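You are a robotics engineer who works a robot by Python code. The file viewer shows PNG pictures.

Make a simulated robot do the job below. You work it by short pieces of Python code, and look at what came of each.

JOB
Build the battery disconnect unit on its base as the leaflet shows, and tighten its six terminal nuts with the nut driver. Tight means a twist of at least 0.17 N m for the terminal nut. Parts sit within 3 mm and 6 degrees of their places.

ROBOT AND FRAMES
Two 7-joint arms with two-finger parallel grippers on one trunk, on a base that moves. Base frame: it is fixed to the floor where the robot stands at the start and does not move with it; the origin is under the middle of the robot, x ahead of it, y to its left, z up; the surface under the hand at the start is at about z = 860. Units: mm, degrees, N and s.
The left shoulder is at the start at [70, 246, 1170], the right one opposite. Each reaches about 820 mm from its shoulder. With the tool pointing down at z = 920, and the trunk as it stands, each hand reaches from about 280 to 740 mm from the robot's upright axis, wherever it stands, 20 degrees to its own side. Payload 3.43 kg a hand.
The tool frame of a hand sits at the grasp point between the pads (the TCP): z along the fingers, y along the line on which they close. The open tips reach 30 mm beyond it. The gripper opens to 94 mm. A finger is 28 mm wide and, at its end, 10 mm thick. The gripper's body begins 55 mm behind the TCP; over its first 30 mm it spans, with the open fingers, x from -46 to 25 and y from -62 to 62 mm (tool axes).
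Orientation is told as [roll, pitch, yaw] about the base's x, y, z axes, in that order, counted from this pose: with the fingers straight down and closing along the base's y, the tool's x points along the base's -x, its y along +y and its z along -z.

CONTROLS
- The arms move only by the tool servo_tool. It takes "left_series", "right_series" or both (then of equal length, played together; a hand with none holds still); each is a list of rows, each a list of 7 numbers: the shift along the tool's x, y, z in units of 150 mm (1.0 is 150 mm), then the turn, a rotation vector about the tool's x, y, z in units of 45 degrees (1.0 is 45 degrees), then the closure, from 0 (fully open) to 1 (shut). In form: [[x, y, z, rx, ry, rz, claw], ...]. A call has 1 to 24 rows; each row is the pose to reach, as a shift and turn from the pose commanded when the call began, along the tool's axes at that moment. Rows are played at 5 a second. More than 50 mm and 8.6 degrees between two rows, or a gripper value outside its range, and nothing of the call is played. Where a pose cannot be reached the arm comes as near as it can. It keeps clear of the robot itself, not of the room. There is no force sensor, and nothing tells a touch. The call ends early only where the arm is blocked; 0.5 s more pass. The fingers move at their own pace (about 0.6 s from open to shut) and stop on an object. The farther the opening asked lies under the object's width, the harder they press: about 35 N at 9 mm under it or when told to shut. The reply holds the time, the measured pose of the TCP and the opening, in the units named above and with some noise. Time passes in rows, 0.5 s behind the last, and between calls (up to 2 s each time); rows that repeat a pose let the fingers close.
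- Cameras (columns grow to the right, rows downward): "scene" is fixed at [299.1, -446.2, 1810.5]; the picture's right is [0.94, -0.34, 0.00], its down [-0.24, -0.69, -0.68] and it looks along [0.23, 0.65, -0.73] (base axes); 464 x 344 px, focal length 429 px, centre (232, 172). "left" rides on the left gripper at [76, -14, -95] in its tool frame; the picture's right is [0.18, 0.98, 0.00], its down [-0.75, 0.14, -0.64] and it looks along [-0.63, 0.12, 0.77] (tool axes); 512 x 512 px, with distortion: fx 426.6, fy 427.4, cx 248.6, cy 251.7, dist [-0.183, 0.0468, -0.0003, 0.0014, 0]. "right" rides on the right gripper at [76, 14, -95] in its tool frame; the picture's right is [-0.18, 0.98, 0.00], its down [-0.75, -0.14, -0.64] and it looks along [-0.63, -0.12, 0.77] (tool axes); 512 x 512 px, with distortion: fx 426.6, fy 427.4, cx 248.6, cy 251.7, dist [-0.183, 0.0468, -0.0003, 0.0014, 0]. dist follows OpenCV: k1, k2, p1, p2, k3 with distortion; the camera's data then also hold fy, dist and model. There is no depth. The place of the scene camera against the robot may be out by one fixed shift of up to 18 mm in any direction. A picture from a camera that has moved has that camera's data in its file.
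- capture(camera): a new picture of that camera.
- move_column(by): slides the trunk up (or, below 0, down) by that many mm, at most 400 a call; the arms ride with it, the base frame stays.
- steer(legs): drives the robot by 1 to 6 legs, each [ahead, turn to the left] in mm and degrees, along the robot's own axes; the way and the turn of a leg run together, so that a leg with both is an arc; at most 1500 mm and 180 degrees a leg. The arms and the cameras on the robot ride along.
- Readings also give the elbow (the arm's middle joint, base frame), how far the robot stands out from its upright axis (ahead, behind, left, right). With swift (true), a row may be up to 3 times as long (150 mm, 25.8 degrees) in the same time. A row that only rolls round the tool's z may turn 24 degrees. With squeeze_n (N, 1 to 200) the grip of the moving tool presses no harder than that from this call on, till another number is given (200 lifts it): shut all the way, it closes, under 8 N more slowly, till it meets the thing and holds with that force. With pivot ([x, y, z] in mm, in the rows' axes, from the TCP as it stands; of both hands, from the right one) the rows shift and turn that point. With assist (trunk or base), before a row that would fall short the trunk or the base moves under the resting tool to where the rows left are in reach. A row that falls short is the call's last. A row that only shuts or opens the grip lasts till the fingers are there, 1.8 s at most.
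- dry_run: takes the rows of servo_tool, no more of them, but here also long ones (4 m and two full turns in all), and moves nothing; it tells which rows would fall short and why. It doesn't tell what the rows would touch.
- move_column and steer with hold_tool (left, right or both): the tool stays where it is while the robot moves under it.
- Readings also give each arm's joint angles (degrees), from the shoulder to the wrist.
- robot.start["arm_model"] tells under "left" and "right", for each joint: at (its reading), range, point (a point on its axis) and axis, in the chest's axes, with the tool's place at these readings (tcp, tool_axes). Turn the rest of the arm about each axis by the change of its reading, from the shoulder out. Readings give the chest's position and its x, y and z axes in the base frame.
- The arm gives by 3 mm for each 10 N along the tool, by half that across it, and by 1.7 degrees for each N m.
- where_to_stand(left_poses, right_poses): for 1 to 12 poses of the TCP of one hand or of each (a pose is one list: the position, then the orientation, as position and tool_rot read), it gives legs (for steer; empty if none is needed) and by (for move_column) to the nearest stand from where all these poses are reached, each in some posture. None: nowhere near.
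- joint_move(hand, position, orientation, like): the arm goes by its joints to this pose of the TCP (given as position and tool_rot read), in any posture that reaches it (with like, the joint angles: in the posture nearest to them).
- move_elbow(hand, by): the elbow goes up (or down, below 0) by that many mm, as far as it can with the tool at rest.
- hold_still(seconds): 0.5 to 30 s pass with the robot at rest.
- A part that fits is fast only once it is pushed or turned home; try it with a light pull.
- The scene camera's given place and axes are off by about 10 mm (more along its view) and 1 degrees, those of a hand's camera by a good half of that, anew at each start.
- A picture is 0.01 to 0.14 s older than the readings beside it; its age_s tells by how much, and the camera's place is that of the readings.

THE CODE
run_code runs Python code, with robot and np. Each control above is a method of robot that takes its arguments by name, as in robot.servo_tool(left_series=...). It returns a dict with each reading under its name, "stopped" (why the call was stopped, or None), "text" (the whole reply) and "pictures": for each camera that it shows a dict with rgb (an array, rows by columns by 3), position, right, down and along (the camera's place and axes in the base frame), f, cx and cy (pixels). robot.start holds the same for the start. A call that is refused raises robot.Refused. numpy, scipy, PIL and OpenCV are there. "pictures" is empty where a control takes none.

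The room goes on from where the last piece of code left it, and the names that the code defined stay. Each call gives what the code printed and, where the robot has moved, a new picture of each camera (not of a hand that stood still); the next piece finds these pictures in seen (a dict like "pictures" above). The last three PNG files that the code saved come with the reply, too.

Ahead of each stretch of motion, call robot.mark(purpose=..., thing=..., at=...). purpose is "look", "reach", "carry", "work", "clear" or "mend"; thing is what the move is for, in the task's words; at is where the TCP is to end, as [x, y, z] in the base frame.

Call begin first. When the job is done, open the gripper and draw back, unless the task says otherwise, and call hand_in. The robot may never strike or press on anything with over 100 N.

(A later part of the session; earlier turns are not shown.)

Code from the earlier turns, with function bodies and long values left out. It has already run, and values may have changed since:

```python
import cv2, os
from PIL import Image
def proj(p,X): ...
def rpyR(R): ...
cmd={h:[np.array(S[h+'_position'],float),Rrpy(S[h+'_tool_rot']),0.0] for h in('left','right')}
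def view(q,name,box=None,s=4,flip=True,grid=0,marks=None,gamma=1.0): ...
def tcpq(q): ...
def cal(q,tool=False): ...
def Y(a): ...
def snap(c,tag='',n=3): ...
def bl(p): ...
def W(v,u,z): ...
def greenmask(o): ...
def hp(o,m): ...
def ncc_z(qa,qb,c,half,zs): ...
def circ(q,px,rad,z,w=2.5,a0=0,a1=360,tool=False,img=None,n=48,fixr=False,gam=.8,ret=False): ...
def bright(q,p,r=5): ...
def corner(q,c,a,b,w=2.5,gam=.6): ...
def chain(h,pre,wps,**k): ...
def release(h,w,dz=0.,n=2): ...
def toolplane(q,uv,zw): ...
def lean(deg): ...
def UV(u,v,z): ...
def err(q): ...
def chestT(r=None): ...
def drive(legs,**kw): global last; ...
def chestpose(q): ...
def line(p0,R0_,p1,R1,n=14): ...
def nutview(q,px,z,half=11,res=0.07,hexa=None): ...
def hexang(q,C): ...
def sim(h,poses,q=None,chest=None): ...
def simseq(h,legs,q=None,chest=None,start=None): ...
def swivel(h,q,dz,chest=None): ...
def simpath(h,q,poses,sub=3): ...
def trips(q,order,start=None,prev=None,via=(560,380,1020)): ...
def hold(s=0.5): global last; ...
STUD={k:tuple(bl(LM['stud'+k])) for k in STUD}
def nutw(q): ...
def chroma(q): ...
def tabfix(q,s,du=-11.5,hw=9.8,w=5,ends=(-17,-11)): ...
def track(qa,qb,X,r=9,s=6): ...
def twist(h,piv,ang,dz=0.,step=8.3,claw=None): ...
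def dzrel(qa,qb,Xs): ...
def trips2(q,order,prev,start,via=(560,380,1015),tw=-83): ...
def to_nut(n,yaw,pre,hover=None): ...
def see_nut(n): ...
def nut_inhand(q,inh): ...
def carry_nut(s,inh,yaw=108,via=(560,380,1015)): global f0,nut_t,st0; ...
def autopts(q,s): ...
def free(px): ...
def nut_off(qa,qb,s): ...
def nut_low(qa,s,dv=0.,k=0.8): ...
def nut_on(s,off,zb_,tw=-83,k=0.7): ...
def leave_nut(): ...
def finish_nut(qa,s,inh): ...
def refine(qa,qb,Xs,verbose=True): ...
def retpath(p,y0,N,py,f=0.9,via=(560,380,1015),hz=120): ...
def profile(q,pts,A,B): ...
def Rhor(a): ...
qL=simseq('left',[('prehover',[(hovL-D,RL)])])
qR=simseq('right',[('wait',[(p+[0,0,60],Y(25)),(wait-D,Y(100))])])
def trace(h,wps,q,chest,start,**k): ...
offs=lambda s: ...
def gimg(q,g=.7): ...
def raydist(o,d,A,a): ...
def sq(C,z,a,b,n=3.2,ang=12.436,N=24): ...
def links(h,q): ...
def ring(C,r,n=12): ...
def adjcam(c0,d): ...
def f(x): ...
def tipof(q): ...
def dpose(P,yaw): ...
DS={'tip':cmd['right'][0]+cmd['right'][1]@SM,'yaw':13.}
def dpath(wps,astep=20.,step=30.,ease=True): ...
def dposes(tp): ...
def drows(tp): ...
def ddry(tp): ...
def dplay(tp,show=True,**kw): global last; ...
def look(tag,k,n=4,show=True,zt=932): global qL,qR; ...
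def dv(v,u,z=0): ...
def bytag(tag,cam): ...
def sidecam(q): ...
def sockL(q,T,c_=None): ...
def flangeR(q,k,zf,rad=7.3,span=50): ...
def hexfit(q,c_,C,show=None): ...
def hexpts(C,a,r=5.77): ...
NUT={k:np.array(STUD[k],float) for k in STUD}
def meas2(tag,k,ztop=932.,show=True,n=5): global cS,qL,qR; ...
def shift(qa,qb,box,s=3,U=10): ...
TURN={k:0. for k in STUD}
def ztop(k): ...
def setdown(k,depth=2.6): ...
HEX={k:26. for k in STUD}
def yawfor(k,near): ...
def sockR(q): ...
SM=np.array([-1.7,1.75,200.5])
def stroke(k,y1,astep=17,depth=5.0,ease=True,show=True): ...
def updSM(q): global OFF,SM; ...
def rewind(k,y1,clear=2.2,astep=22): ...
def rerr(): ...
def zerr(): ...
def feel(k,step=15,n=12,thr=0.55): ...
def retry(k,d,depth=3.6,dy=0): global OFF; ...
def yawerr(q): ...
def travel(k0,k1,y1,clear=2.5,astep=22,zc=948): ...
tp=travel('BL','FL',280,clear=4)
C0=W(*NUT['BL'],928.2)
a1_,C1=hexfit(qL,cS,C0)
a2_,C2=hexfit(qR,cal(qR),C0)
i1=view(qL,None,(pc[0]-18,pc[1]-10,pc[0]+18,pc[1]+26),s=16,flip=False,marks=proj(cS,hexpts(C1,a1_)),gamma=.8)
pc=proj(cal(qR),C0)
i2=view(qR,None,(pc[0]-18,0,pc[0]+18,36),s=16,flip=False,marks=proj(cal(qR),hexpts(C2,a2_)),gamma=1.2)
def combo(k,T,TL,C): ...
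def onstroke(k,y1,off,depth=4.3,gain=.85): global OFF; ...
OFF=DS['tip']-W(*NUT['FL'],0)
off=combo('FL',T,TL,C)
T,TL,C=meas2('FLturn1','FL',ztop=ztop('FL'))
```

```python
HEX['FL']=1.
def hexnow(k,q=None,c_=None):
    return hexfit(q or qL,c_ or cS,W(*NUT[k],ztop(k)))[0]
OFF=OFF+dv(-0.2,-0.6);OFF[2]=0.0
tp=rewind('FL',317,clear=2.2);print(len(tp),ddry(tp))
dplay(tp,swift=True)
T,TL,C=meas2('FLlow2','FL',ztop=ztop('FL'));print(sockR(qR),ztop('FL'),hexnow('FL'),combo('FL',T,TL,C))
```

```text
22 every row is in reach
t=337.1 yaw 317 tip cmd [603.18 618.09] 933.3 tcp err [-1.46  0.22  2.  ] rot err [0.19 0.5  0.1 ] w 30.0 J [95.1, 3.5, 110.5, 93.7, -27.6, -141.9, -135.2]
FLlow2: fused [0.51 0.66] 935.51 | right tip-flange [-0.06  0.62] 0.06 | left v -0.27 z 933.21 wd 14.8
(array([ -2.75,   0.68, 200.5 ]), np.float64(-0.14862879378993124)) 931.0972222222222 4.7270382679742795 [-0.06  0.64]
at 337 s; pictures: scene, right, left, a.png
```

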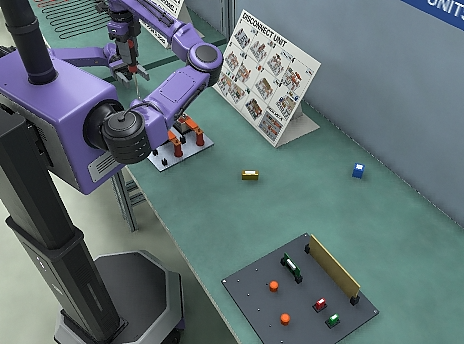

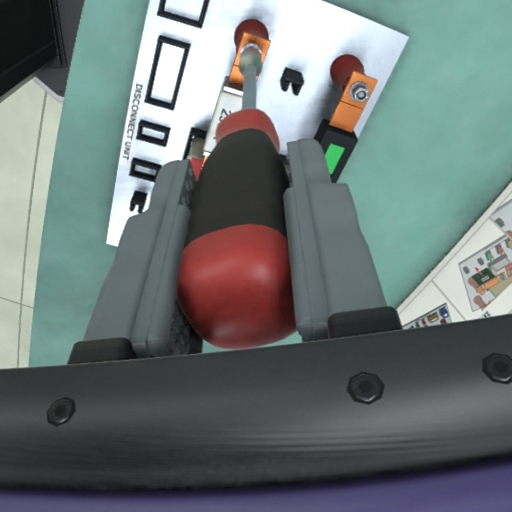

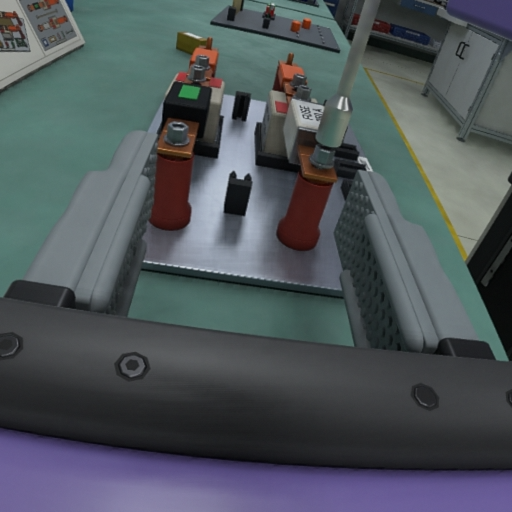

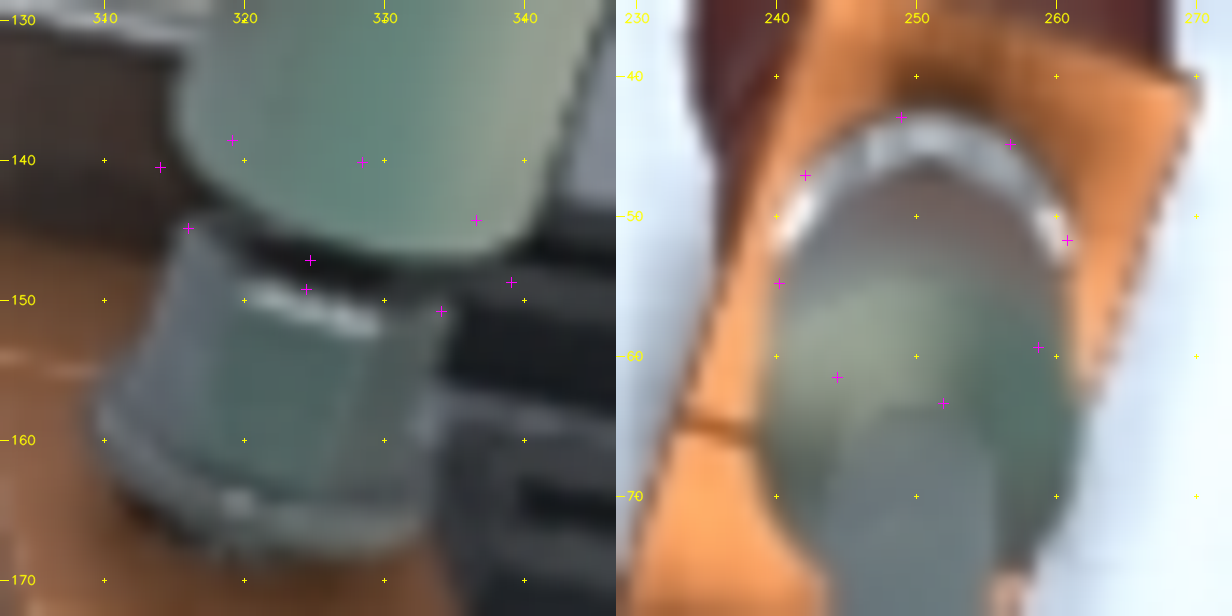

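```python
def onstroke(k,y1,off,T,depth=4.3,gain=.85,zend=0.5):
    global OFF
    OFF=OFF-gain*dv(*(off+[0.1,0.25]));zs=float(np.clip(DS['tip'][2]-T[2],-2,2));OFF[2]=0
    P=W(*NUT[k],0)+OFF;zt=ztop(k);y0=DS['yaw'];z0=T[2]
    tp=[(P+[0,0,z+zs],y0) for z in(min(z0-.7,zt+1.5),zt-.5,zt-2.6)]
    a=y0-y1;n=min(21,int(np.ceil(a/16))+1);w=np.ones(n);w[0]=w[-1]=.5;f=np.cumsum(w)/w.sum()
    tp+=[(P+[0,0,zt-min(depth,3+.4*i)-a*x/360+zs+(zend-zs)*min(1,2*x)],y0-a*x) for i,x in enumerate(f)]
    d=ddry(tp)
    if 'every row' not in d: print(d);return False
    r=dplay(tp,swift=True);TURN[k]+=a;HEX[k]=(y1-13)%60;OFF[2]=zend
    return not r['stopped']
onstroke('FL',-43,combo('FL',T,TL,C),T)
T,TL,C=meas2('FLturn2','FL',ztop=ztop('FL'));print(sockR(qR),ztop('FL'))
```

```text
t=342.4 yaw -43 tip cmd [603.14 617.34] 926.3 tcp err [-2.86  1.05  3.4 ] rot err [0.56 0.3  0.1 ] w 30.0 J [161.4, -9.9, 49.0, 94.6, 13.9, -77.4, 151.2]
FLturn2: fused [-0.8  0.7] 930.05 | right tip-flange [0.04 0.18] 0.07 | left v -0.08 z 930.75 wd 14.8
(array([ -2.94,   0.5 , 200.5 ]), np.float64(-0.130360752304187)) 930.0972222222222
at 342 s; pictures: scene, right, left, a.png
```

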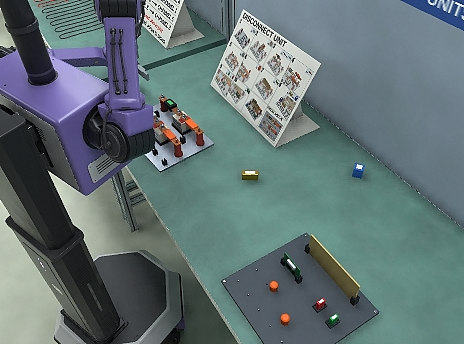

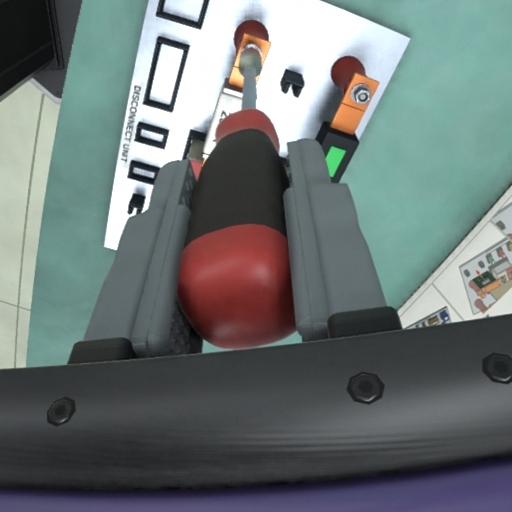

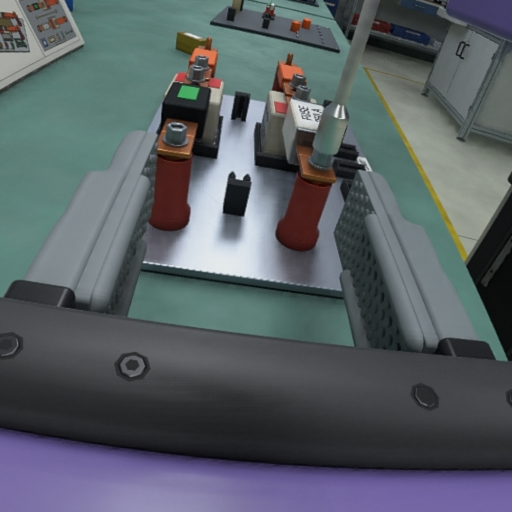

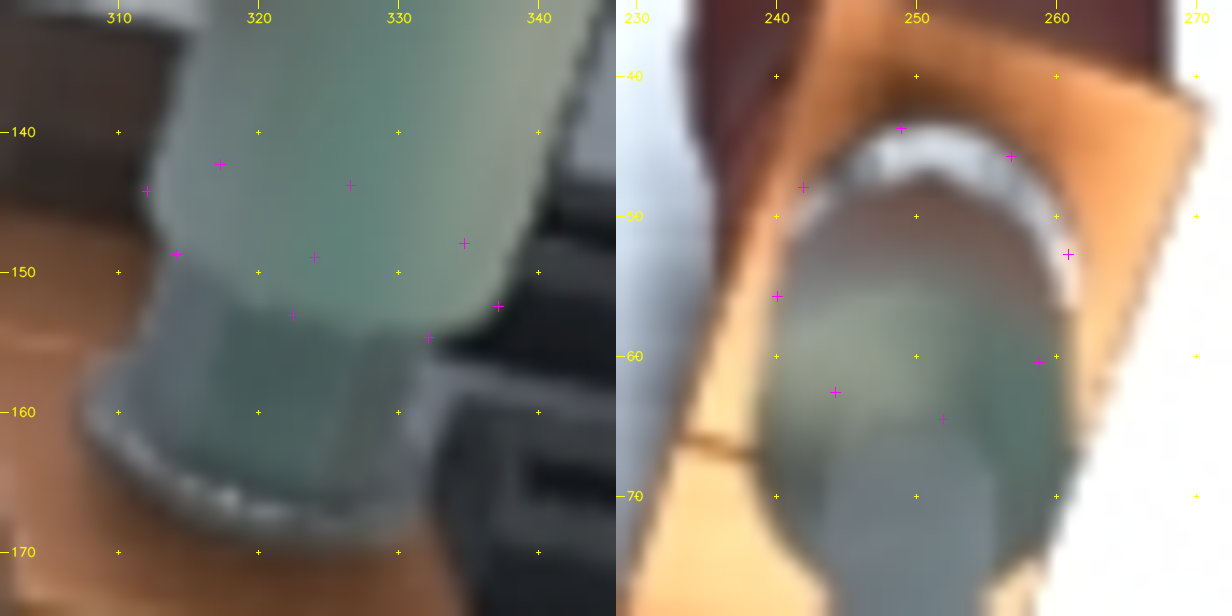

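```python
for tag,k,zt in [('BLlow2','BL',931.8),('BLon2','BL',931.8),('BLon3','BL',931.8),('BLlow4','BL',931.2),('BLon4','BL',931.2),('BLturn4','BL',930.5),('BLlow5','BL',930.5),('BLon5','BL',930.5),('BLturn5','BL',929.6),('BLlow6','BL',929.6),('BLturn6','BL',928.8),('BLlow7','BL',928.8),('BLturn8','BL',928.2),('FLlow','FL',932),('FLturn1','FL',931.1),('FLlow2','FL',931.1),('FLturn2','FL',930.1)]:
    q=bytag(tag,'right');m,_=sockR(q);t,R=tcpq(q);T_=t+R@m;C_,rms=flangeR(q,k,zt-8.3,rad=7.2);TL_,wd=sockL(bytag(tag,'left'),T_)
    print(f'{tag:8s} yaw {rpyR(R)[2]%360:4.0f} fused',bl(T_)-NUT[k],'tip-flange',bl(T_)-bl(C_),'in tool',(R.T@(T_-C_))[:2],'left v',(bl(TL_)-NUT[k])[0].round(2),round(wd,1),'depth',round(zt-T_[2],1))
```

```text
BLlow2   yaw  206 fused [-0.18  0.68] tip-flange [-0.57  0.61] in tool [-0.49 -0.7 ] left v 0.19 15.3 depth -3.3
BLon2    yaw  206 fused [-0.01  1.26] tip-flange [0.16 1.  ] in tool [ 0.31 -1.01] left v 0.83 15.8 depth -0.4
BLon3    yaw  176 fused [ 0.06 -0.12] tip-flange [0.39 0.58] in tool [ 0.12 -0.72] left v 0.55 15.4 depth 0.1
BLlow4   yaw  241 fused [-1.68  0.26] tip-flange [-1.49 -0.04] in tool [-1.14 -1.06] left v -1.45 15.2 depth -3.8
BLon4    yaw  241 fused [-0.9   0.64] tip-flange [-0.08 -0.18] in tool [-0.21  0.02] left v -0.1 15.3 depth 0.2
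BLturn4  yaw  331 fused [-0.02  0.06] tip-flange [-0.21 -0.46] in tool [-0.13 -0.45] left v 0.52 16.6 depth 1.9
BLlow5   yaw  276 fused [-0.9 -0.8] tip-flange [-0.91 -0.85] in tool [-0.99 -0.79] left v -0.87 15.3 depth -3.6
BLon5    yaw  276 fused [-0.64 -0.45] tip-flange [-0.38 -0.36] in tool [-0.41 -0.34] left v -0.35 15.3 depth 1.9
BLturn5  yaw  336 fused [-0.14  0.79] tip-flange [-0.39 -0.56] in tool [-0.04 -0.66] left v 0.58 16.6 depth 4.6
BLlow6   yaw  279 fused [0.3  0.31] tip-flange [-0.25  0.19] in tool [ 0.2  -0.34] left v -0.14 15.4 depth -3.0
BLturn6  yaw  339 fused [-0.12 -0.02] tip-flange [-0.57 -0.63] in tool [ 0.07 -0.83] left v 0.56 16.6 depth 4.4
BLlow7   yaw  279 fused [-0.29 -0.17] tip-flange [-0.41 -0.59] in tool [-0.58 -0.37] left v -0.32 15.4 depth -3.8
BLturn8  yaw   40 fused [0.16 0.26] tip-flange [-1.03 -0.25] in tool [1.07 0.17] left v 0.58 16.5 depth 4.4
FLlow    yaw  280 fused [ 0.32 -0.89] tip-flange [ 0.56 -0.38] in tool [-0.27  0.55] left v 0.15 15.1 depth -6.3
FLturn1  yaw  315 fused [0.81 0.91] tip-flange [0.1  0.21] in tool [0.23 0.21] left v 0.38 14.9 depth -0.3
FLlow2   yaw  317 fused [0.49 0.  ] tip-flange [-0.08 -0.03] in tool [ 0.12 -0.12] left v -0.43 14.8 depth -4.4
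FLturn2  yaw  317 fused [-0.9  -0.21] tip-flange [-0.06 -0.73] in tool [-0.52 -0.38] left v -0.27 14.8 depth 0.1
at 342 s; pictures: none, as the robot has not moved
```

```python
def updSM(q):
    global SM
    m,_=sockR(q)
    if np.linalg.norm(m[:2]+[.1,.3]-SM[:2])<2: SM=np.array([m[0]+.1,m[1]+.3,SM[2]])
    DS['tip']=cmd['right'][0]+cmd['right'][1]@SM
def meas2(tag,k,ztop=932.,show=True,n=5,name='a.png'):
    """socket minus nut, from both cameras"""
    global qL,qR,cS,IMS
    qL=snap('left',tag,n=n);qR=snap('right',tag,n=n);updSM(qR);T=tipof(qR);cS=sidecam(qL)
    C,rms=flangeR(qR,k,ztop-8.3,rad=7.2);TL,wd=sockL(qL,T,cS)
    print(f'{tag}: fused',bl(T)-NUT[k],'above nut',(T[2]-ztop).round(1),'| tip-flange',bl(T)-bl(C),round(rms,2),'| left v',(bl(TL)-NUT[k])[0].round(2),'dz',(TL[2]-ztop).round(1),'wd',round(wd,1),'SM',SM[:2])
    C0=W(*NUT[k],ztop);pc=proj(cS,C0);r_=20;s_=11
    i1=view(qL,None,(pc[0]-r_,pc[1]-r_+4,pc[0]+r_,pc[1]+r_+4),s=s_,flip=False,grid=10,marks=proj(cS,np.r_[[C0],ring(TL,7.5,8)]),gamma=.8)
    pc=proj(cal(qR),T);i2=view(qR,None,(pc[0]-r_,pc[1]-r_,pc[0]+r_,pc[1]+r_),s=s_,flip=False,grid=10,marks=proj(cal(qR),ring(C,7.2,8)))
    IMS.append(np.vstack([i1[:440,:440],i2[:440,:440]]));cv2.putText(IMS[-1],tag,(150,430),0,.7,(255,255,255),2)
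    if show: Image.fromarray(np.hstack(IMS[-4:])).save(name)
    return T,TL,C
IMS=[]
def syncOFF(k):
    global OFF
    z=OFF[2];OFF=DS['tip']-W(*NUT[k],0);OFF[2]=z
def onstroke(k,y1,off,T,depth=4.3,zend=0.5):
    global OFF
    syncOFF(k);OFF=OFF-dv(.7*off[0],.9*off[1]+.15);zs=float(np.clip(DS['tip'][2]-T[2],-2,2));OFF[2]=0
    P=W(*NUT[k],0)+OFF;zt=ztop(k);y0=DS['yaw'];z0=T[2]
    tp=[(P+[0,0,z+zs],y0) for z in(min(z0-.5,zt+1.5),zt-.5,zt-2.6)]
    a=y0-y1;n=min(21,int(np.ceil(a/16))+1);w=np.ones(n);w[0]=w[-1]=.5;f=np.cumsum(w)/w.sum()
    if a>0: tp+=[(P+[0,0,zt-min(depth,3+.4*i)-a*x/360+zs+(zend-zs)*min(1,2*x)],y0-a*x) for i,x in enumerate(f)]
    d=ddry(tp)
    if 'every row' not in d: print(d);return False
    r=dplay(tp,swift=True);TURN[k]+=a;OFF[2]=zend
    return not r['stopped']
updSM(qR);syncOFF('FL');print(bl(OFF))
OFF=OFF+dv(0,0.5);OFF[2]=-1.3
dplay(rewind('FL',318,clear=1.8),swift=True)
T,TL,C=meas2('FLlow3','FL',ztop=ztop('FL'));print(hexnow('FL'),combo('FL',T,TL,C))
```

```text
[ 3.07 -3.43]
t=347.3 yaw 318 tip cmd [603.26 617.16] 930.6 tcp err [-1.58  0.02  2.4 ] rot err [0.19 0.36 0.2 ] w 30.0 J [95.2, 3.7, 110.2, 94.1, -28.0, -141.2, -136.7]
FLlow3: fused [ 0.4  -0.33] above nut 2.7 | tip-flange [-0.03 -0.65] 0.03 | left v -0.38 dz 1.6 wd 14.8 SM [-2.63  0.81]
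25.752337861378777 [-0.03 -0.51]
at 347 s; pictures: scene, left, a.png
```

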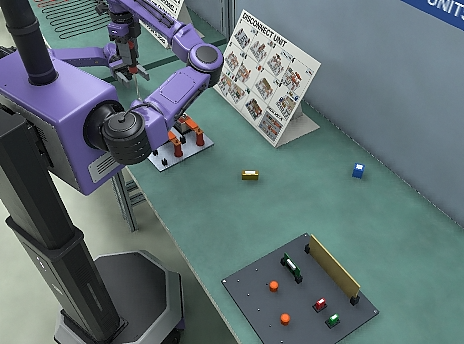

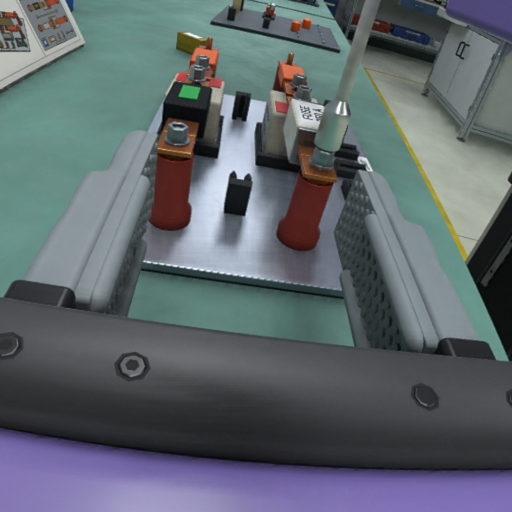

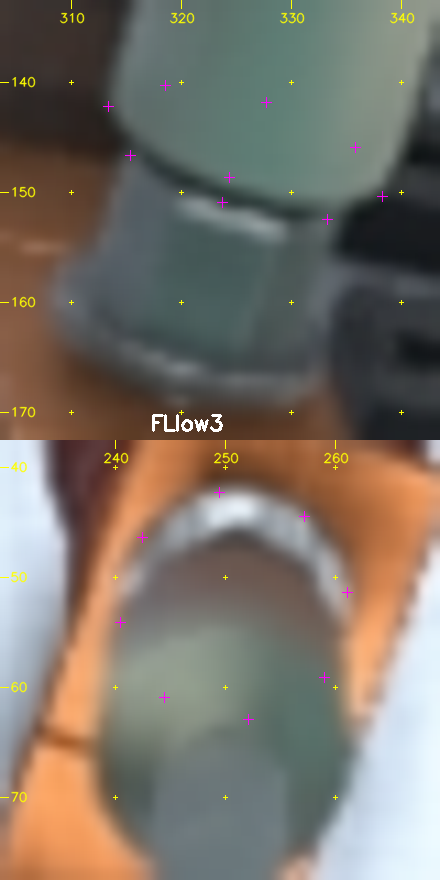

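```python
onstroke('FL',-42,combo('FL',T,TL,C),T)
T,TL,C=meas2('FLturn3','FL',ztop=ztop('FL'));print(TURN)
```

```text
t=352.6 yaw -42 tip cmd [603.19 617.66] 925.3 tcp err [-2.91  0.32  0.2 ] rot err [ 0.34  0.37 -0.2 ] w 30.0 J [159.0, -8.5, 50.7, 94.7, 10.2, -77.4, 153.1]
FLturn3: fused [-0.11 -0.12] above nut -2.7 | tip-flange [ 0.26 -0.03] 0.05 | left v -0.28 dz -2.8 wd 15.2 SM [-2.48  1.04]
{'BL': np.float64(1390.0), 'BM': 0.0, 'BR': 0.0, 'FL': 1045.0, 'FM': 0.0, 'FR': 0.0}
at 353 s; pictures: scene, right, a.png
```

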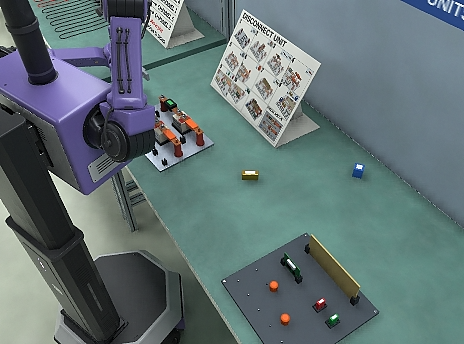

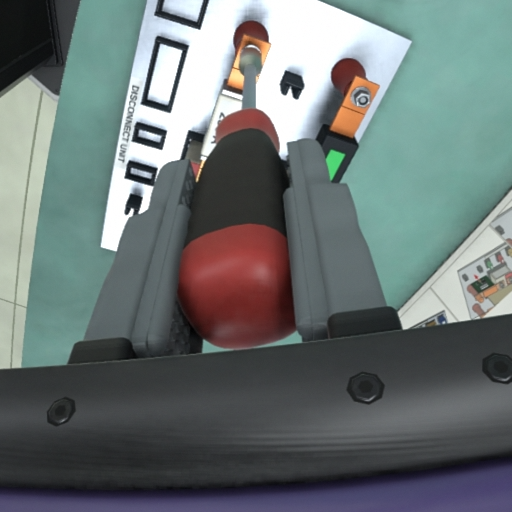

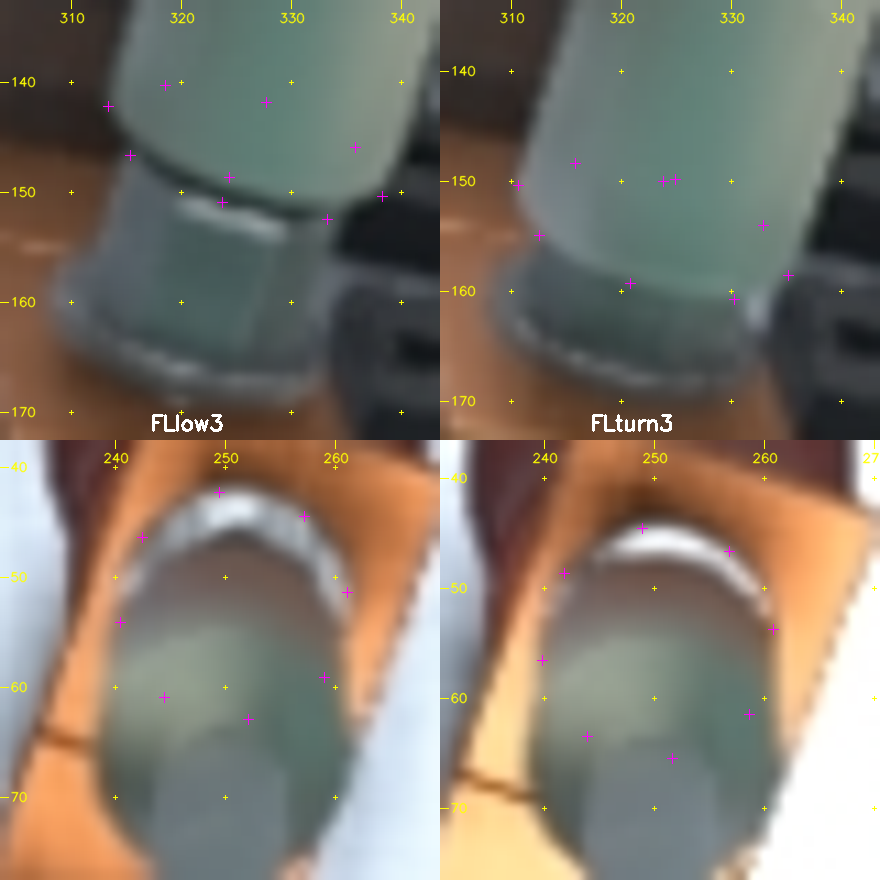

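```python
syncOFF('FL');OFF[2]=-1.3
dplay(rewind('FL',320,clear=1.8),swift=True)
T,TL,C=meas2('FLlow4','FL',ztop=ztop('FL'));print(combo('FL',T,TL,C))
```

```text
t=357.5 yaw 320 tip cmd [603.31 617.9 ] 929.6 tcp err [-1.18  0.01  0.5 ] rot err [0.18 0.37 0.  ] w 30.0 J [94.7, 3.6, 110.2, 94.0, -28.2, -141.5, -138.4]
FLlow4: fused [ 0.22 -0.7 ] above nut 1.8 | tip-flange [ 0.16 -0.29] 0.11 | left v 0.05 dz 0.1 wd 14.9 SM [-2.35  0.92]
[ 0.16 -0.48]
at 358 s; pictures: scene, right, a.png
```

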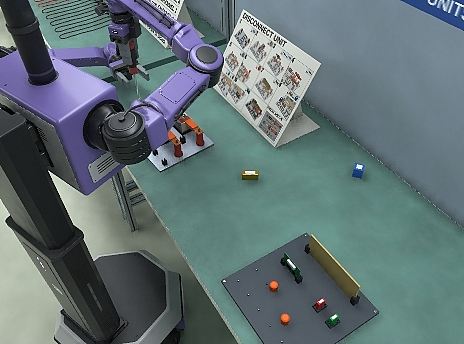

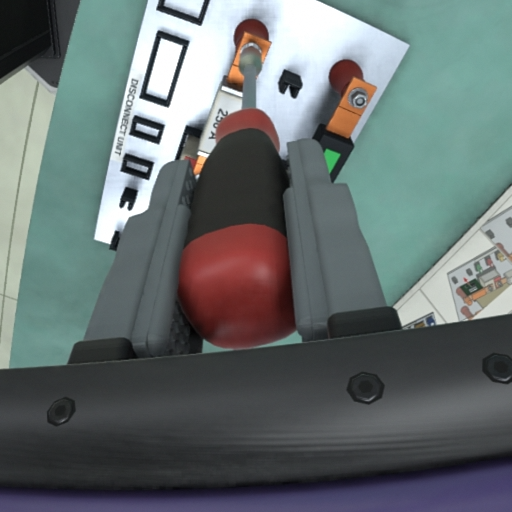

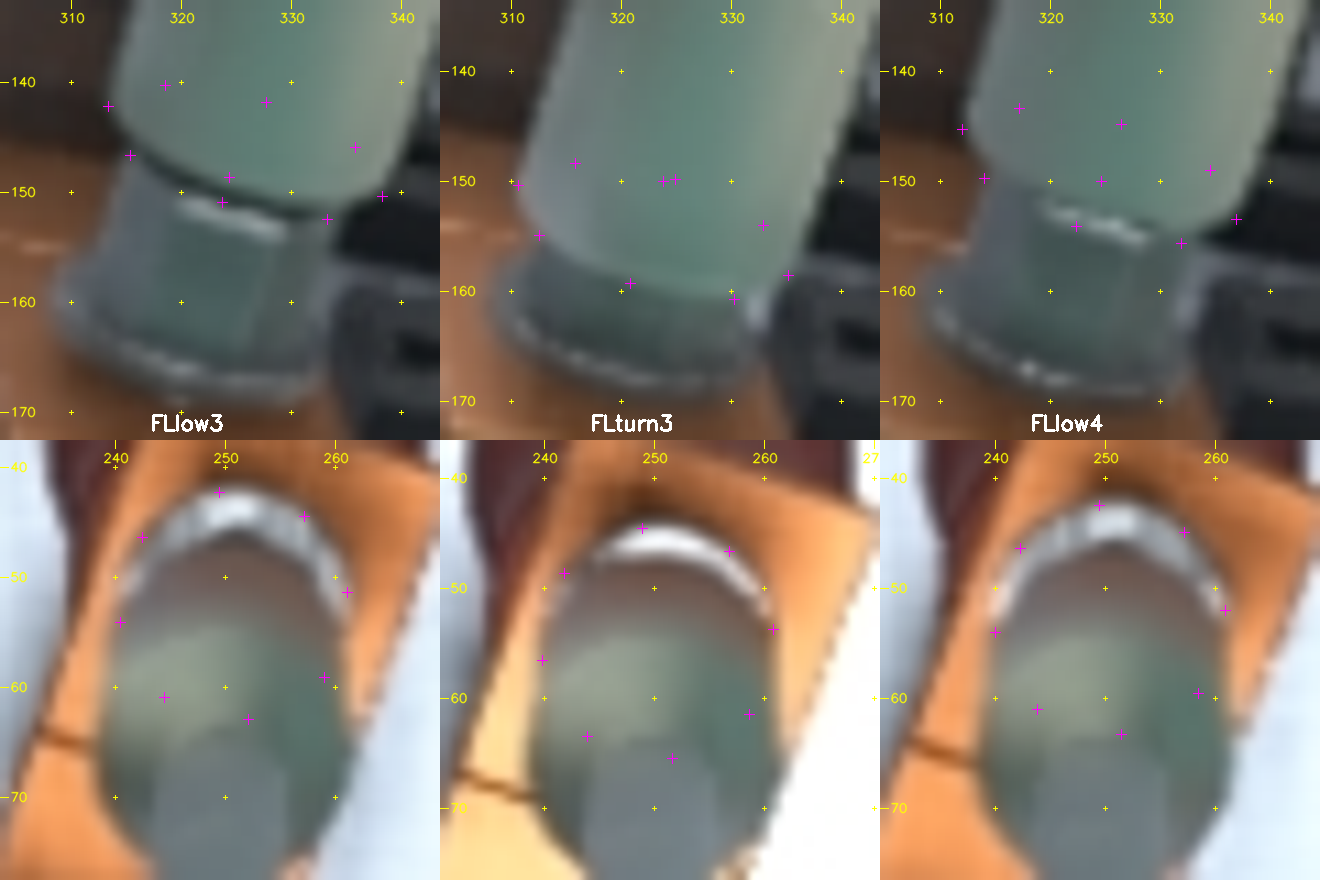

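```python
onstroke('FL',70,combo('FL',T,TL,C),T,depth=5)
T,TL,C=meas2('FLturn4','FL',ztop=ztop('FL'));print(TURN)
if T[2]-ztop('FL')<-2 and rerr()<0.55:
    syncOFF('FL');feel('FL',15,7)
    T,TL,C=meas2('FLend','FL',ztop=ztop('FL'));print(TURN,yawerr(qR))
```

```text
t=362.1 yaw 70 tip cmd [603.03 618.23] 923.9 tcp err [-2.53  0.6   5.1 ] rot err [0.61 0.21 0.2 ] w 30.0 J [150.5, -1.6, 58.3, 95.2, -2.4, -81.2, 51.6]
FLturn4: fused [0.72 0.35] above nut 1.0 | tip-flange [ 0.74 -0.23] 0.11 | left v 0.51 dz 0.9 wd 15.1 SM [-2.07  1.12]
{'BL': np.float64(1390.0), 'BM': 0.0, 'BR': 0.0, 'FL': 1295.0, 'FM': 0.0, 'FR': 0.0}
at 362 s; pictures: scene, right, left, a.png
```

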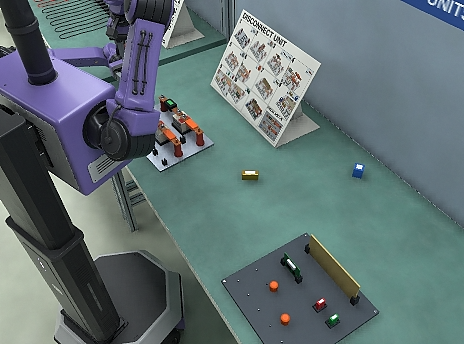

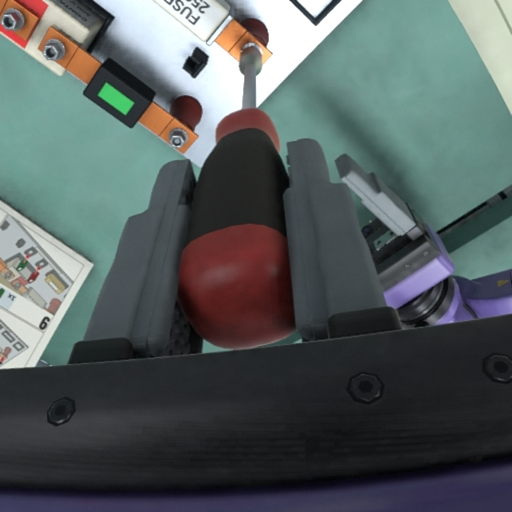

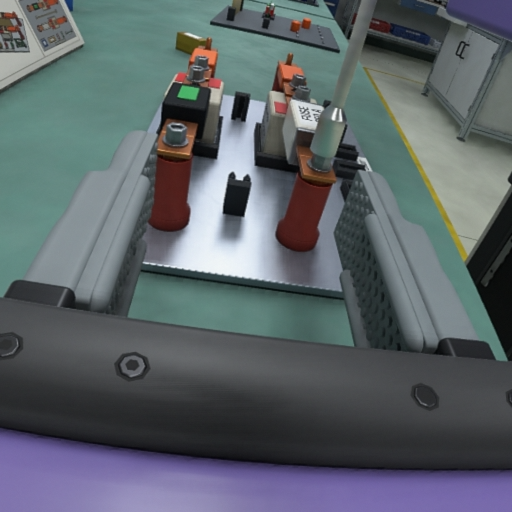

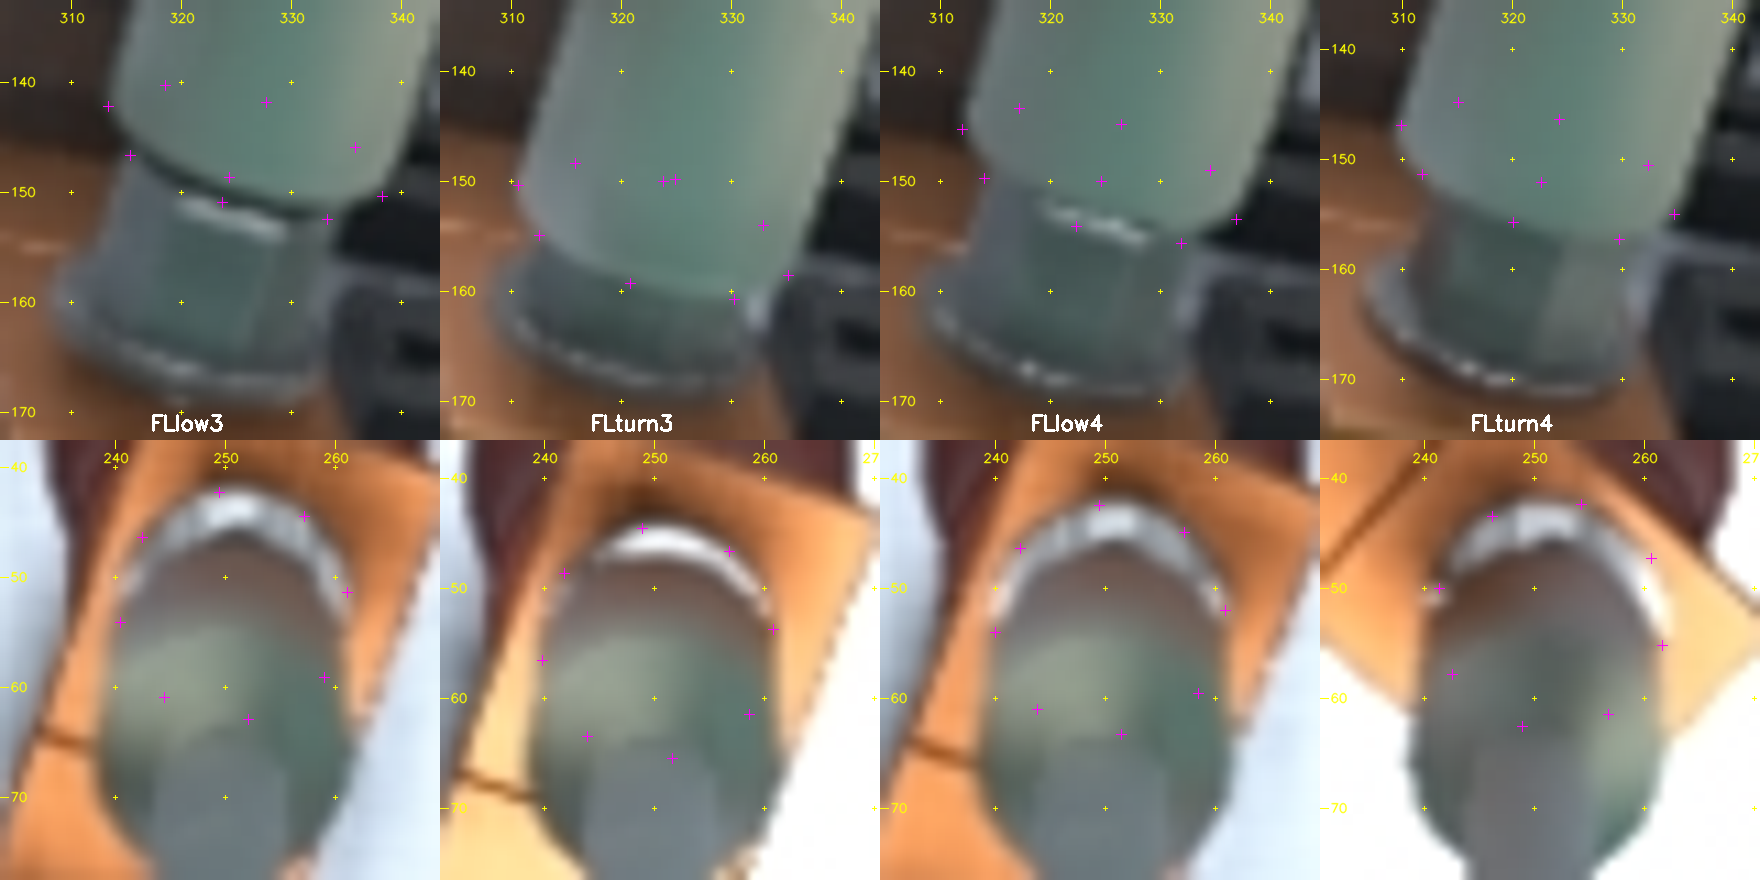

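```python
def hover(k,d,clear=1.8,zs=0.,y=None):
    global OFF
    syncOFF(k);T0=DS['tip']*[1,1,0];OFF=OFF+d;OFF[2]=zs;P=W(*NUT[k],0)+OFF;zt=ztop(k);y=DS['yaw'] if y is None else y
    return [(T0+[0,0,zt+zs+2],DS['yaw']),(P+[0,0,zt+zs+clear+2.5],y),(P+[0,0,zt+zs+clear],y)]
def centre_on(k,tag,tries=4,zs=0.):
    """from a hover: correct, set down, and try again if it stays on top"""
    global OFF,T,TL,C
    for i in range(tries):
        off=combo(k,T,TL,C)
        onstroke(k,DS['yaw'],off,T)
        T,TL,C=meas2(tag+f'on{i}',k,ztop=ztop(k))
        if T[2]-ztop(k)<-1.0: return True
        if i==tries-1: break
        off=combo(k,T,TL,C);dplay(hover(k,-dv(*off)*.8,zs=zs));T,TL,C=meas2(tag+f'low{i}',k,ztop=ztop(k))
    return False
dplay(hover('FL',dv(-0.5,0),clear=2.2,zs=0.))
T,TL,C=meas2('FLlow5','FL',ztop=ztop('FL'));print(combo('FL',T,TL,C))
ok=centre_on('FL','FL5',tries=1);print(ok)
```

```text
t=363.6 yaw 70 tip cmd [602.2  618.14] 930.6 tcp err [-2.36  1.35  1.2 ] rot err [0.26 0.12 0.1 ] w 29.9 J [151.0, -1.7, 58.5, 95.0, -1.7, -81.8, 52.0]
FLlow5: fused [-0.22  0.38] above nut 3.6 | tip-flange [-0.71  0.19] 0.04 | left v -0.82 dz 1.9 wd 14.8 SM [-2.11  1.1 ]
[-0.71  0.28]
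t=364.6 yaw 70 tip cmd [602.74 617.76] 924.4 tcp err [-3.25  0.88  1.21] rot err [0.16 0.15 0.1 ] w 29.9 J [150.5, -2.1, 58.1, 95.3, -2.2, -80.8, 51.7]
FL5on0: fused [-0.87 -0.44] above nut -3.0 | tip-flange [-1.34 -1.08] 0.02 | left v -0.22 dz -3.6 wd 15.2 SM [-1.82  1.17]
True
at 365 s; pictures: scene, right, left, a.png
```

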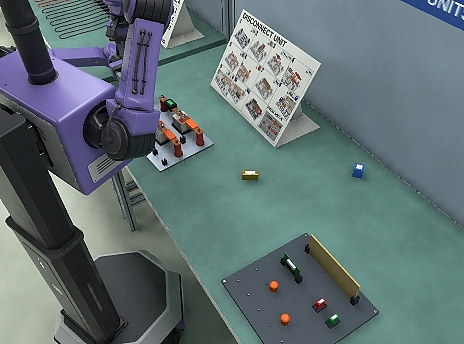

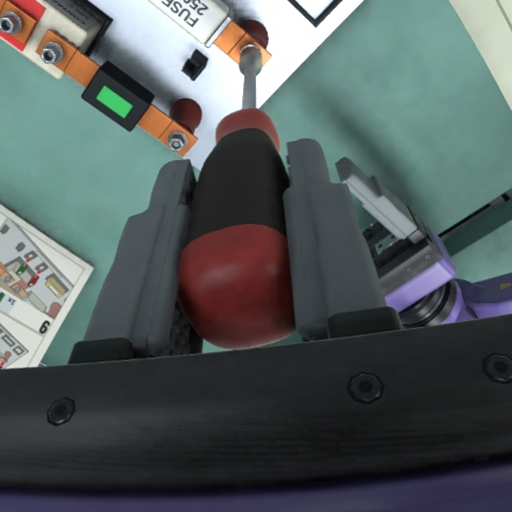

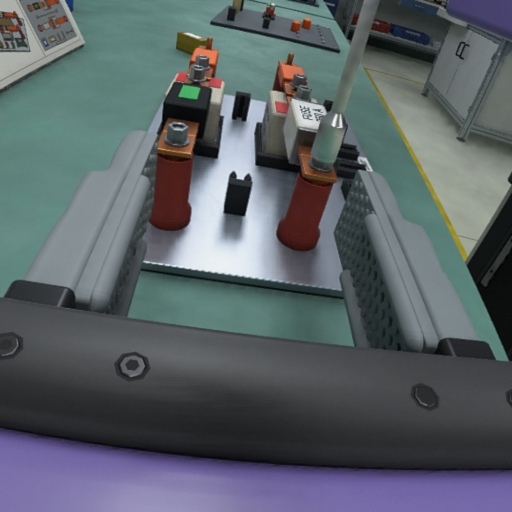

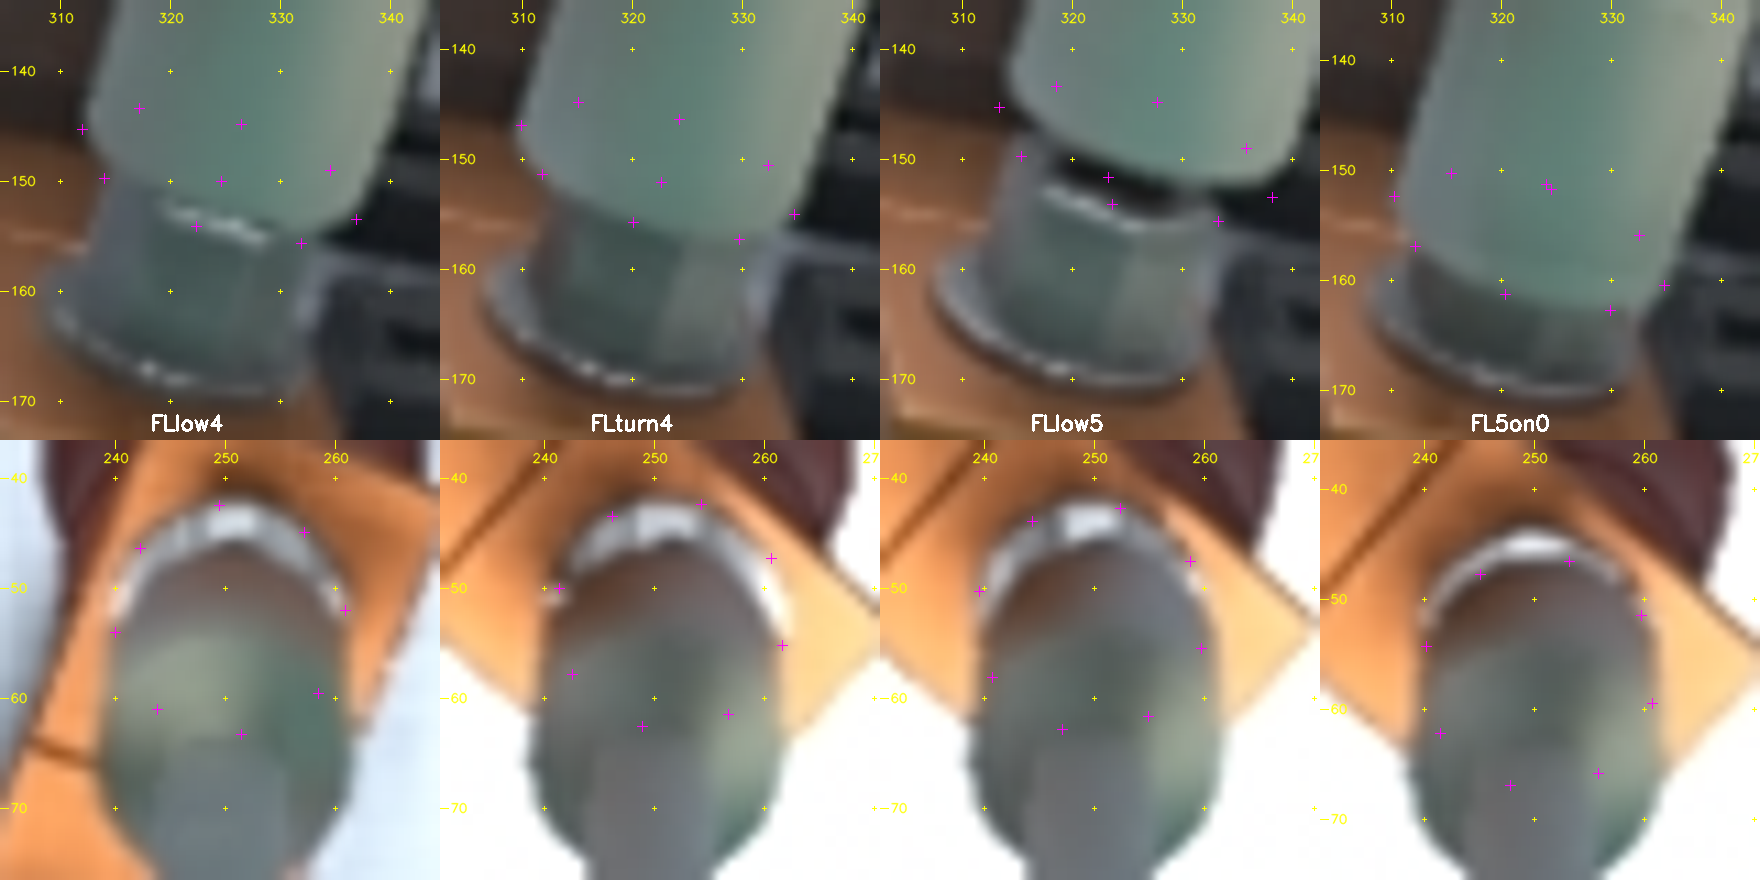

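```python
syncOFF('FL');OFF[2]=-0.3
feel('FL',15,8)
T,TL,C=meas2('FLend','FL',ztop=ztop('FL'));print(TURN,yawerr(qR))
```

```text
1310.0 yaw 55.0 rot err 0.2 z err 0.3 w 29.9
1325.0 yaw 40.0 rot err -0.1 z err 1.0 w 29.9
1340.0 yaw 25.0 rot err 0.2 z err 0.9 w 29.9
1355.0 yaw 10.0 rot err 0.2 z err 1.2 w 29.9
1370.0 yaw -5.0 rot err 0.5 z err 0.3 w 29.9
1385.0 yaw -20.0 rot err 0.6 z err 1.9 w 29.9
FLend: fused [0.54 0.48] above nut -3.7 | tip-flange [-0.21  0.19] 0.07 | left v 0.16 dz -4.3 wd 15.1 SM [-1.94  1.05]
{'BL': np.float64(1390.0), 'BM': 0.0, 'BR': 0.0, 'FL': np.float64(1385.0), 'FM': 0.0, 'FR': 0.0} [0.42 0.6  0.59]
at 370 s; pictures: scene, right, left, a.png
```

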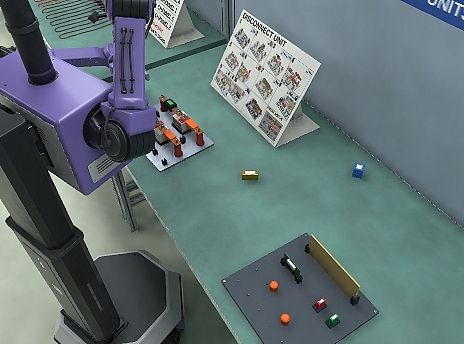

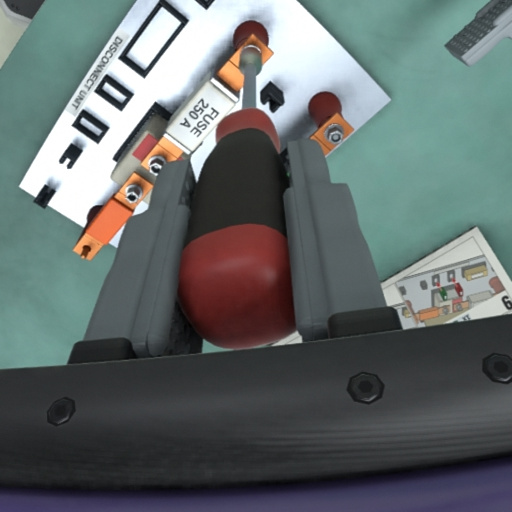

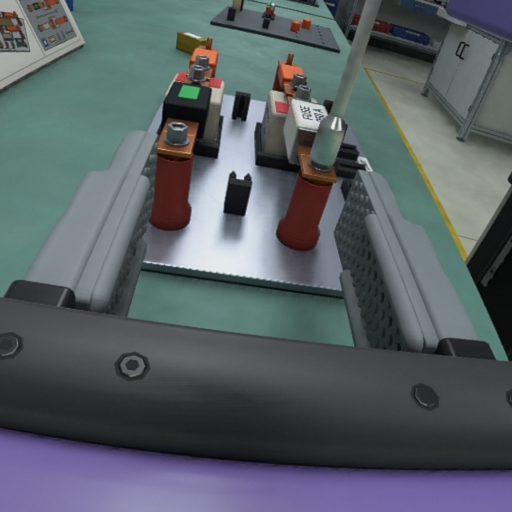

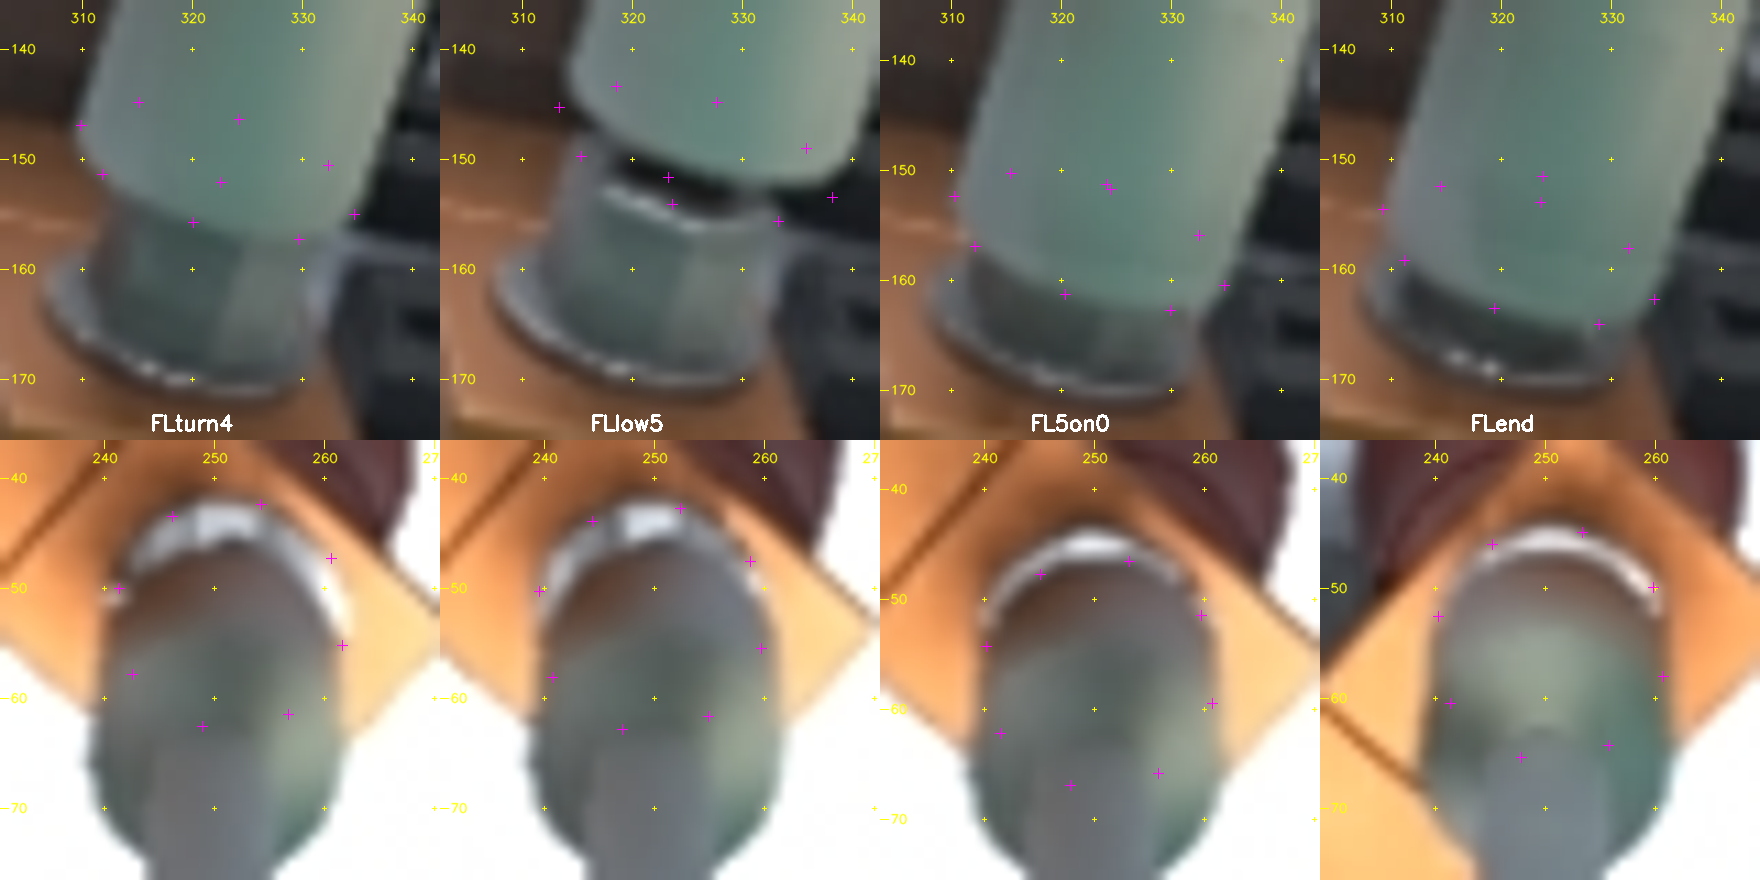

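```python
syncOFF('FL');feel('FL',10,1)
T,TL,C=meas2('FLend2','FL',ztop=ztop('FL'));print(TURN,yawerr(qR))
ims=[view(bytag(t,'right'),None,(160,100,330,360),s=3,flip=False,gamma=.6) for t in ['FLturn3','FLend','FLend2']]
Image.fromarray(np.hstack(ims)).save('b.png')
```

```text
1395.0 yaw -30.0 rot err 0.7 z err 2.0 w 30.2
FLend2: fused [0.87 0.71] above nut -3.7 | tip-flange [-0.27  0.18] 0.1 | left v 0.06 dz -4.2 wd 15.2 SM [-1.92  1.03]
{'BL': np.float64(1390.0), 'BM': 0.0, 'BR': 0.0, 'FL': np.float64(1395.0), 'FM': 0.0, 'FR': 0.0} [0.47 0.7  0.65]
at 371 s; pictures: scene, right, a.png, b.png
```

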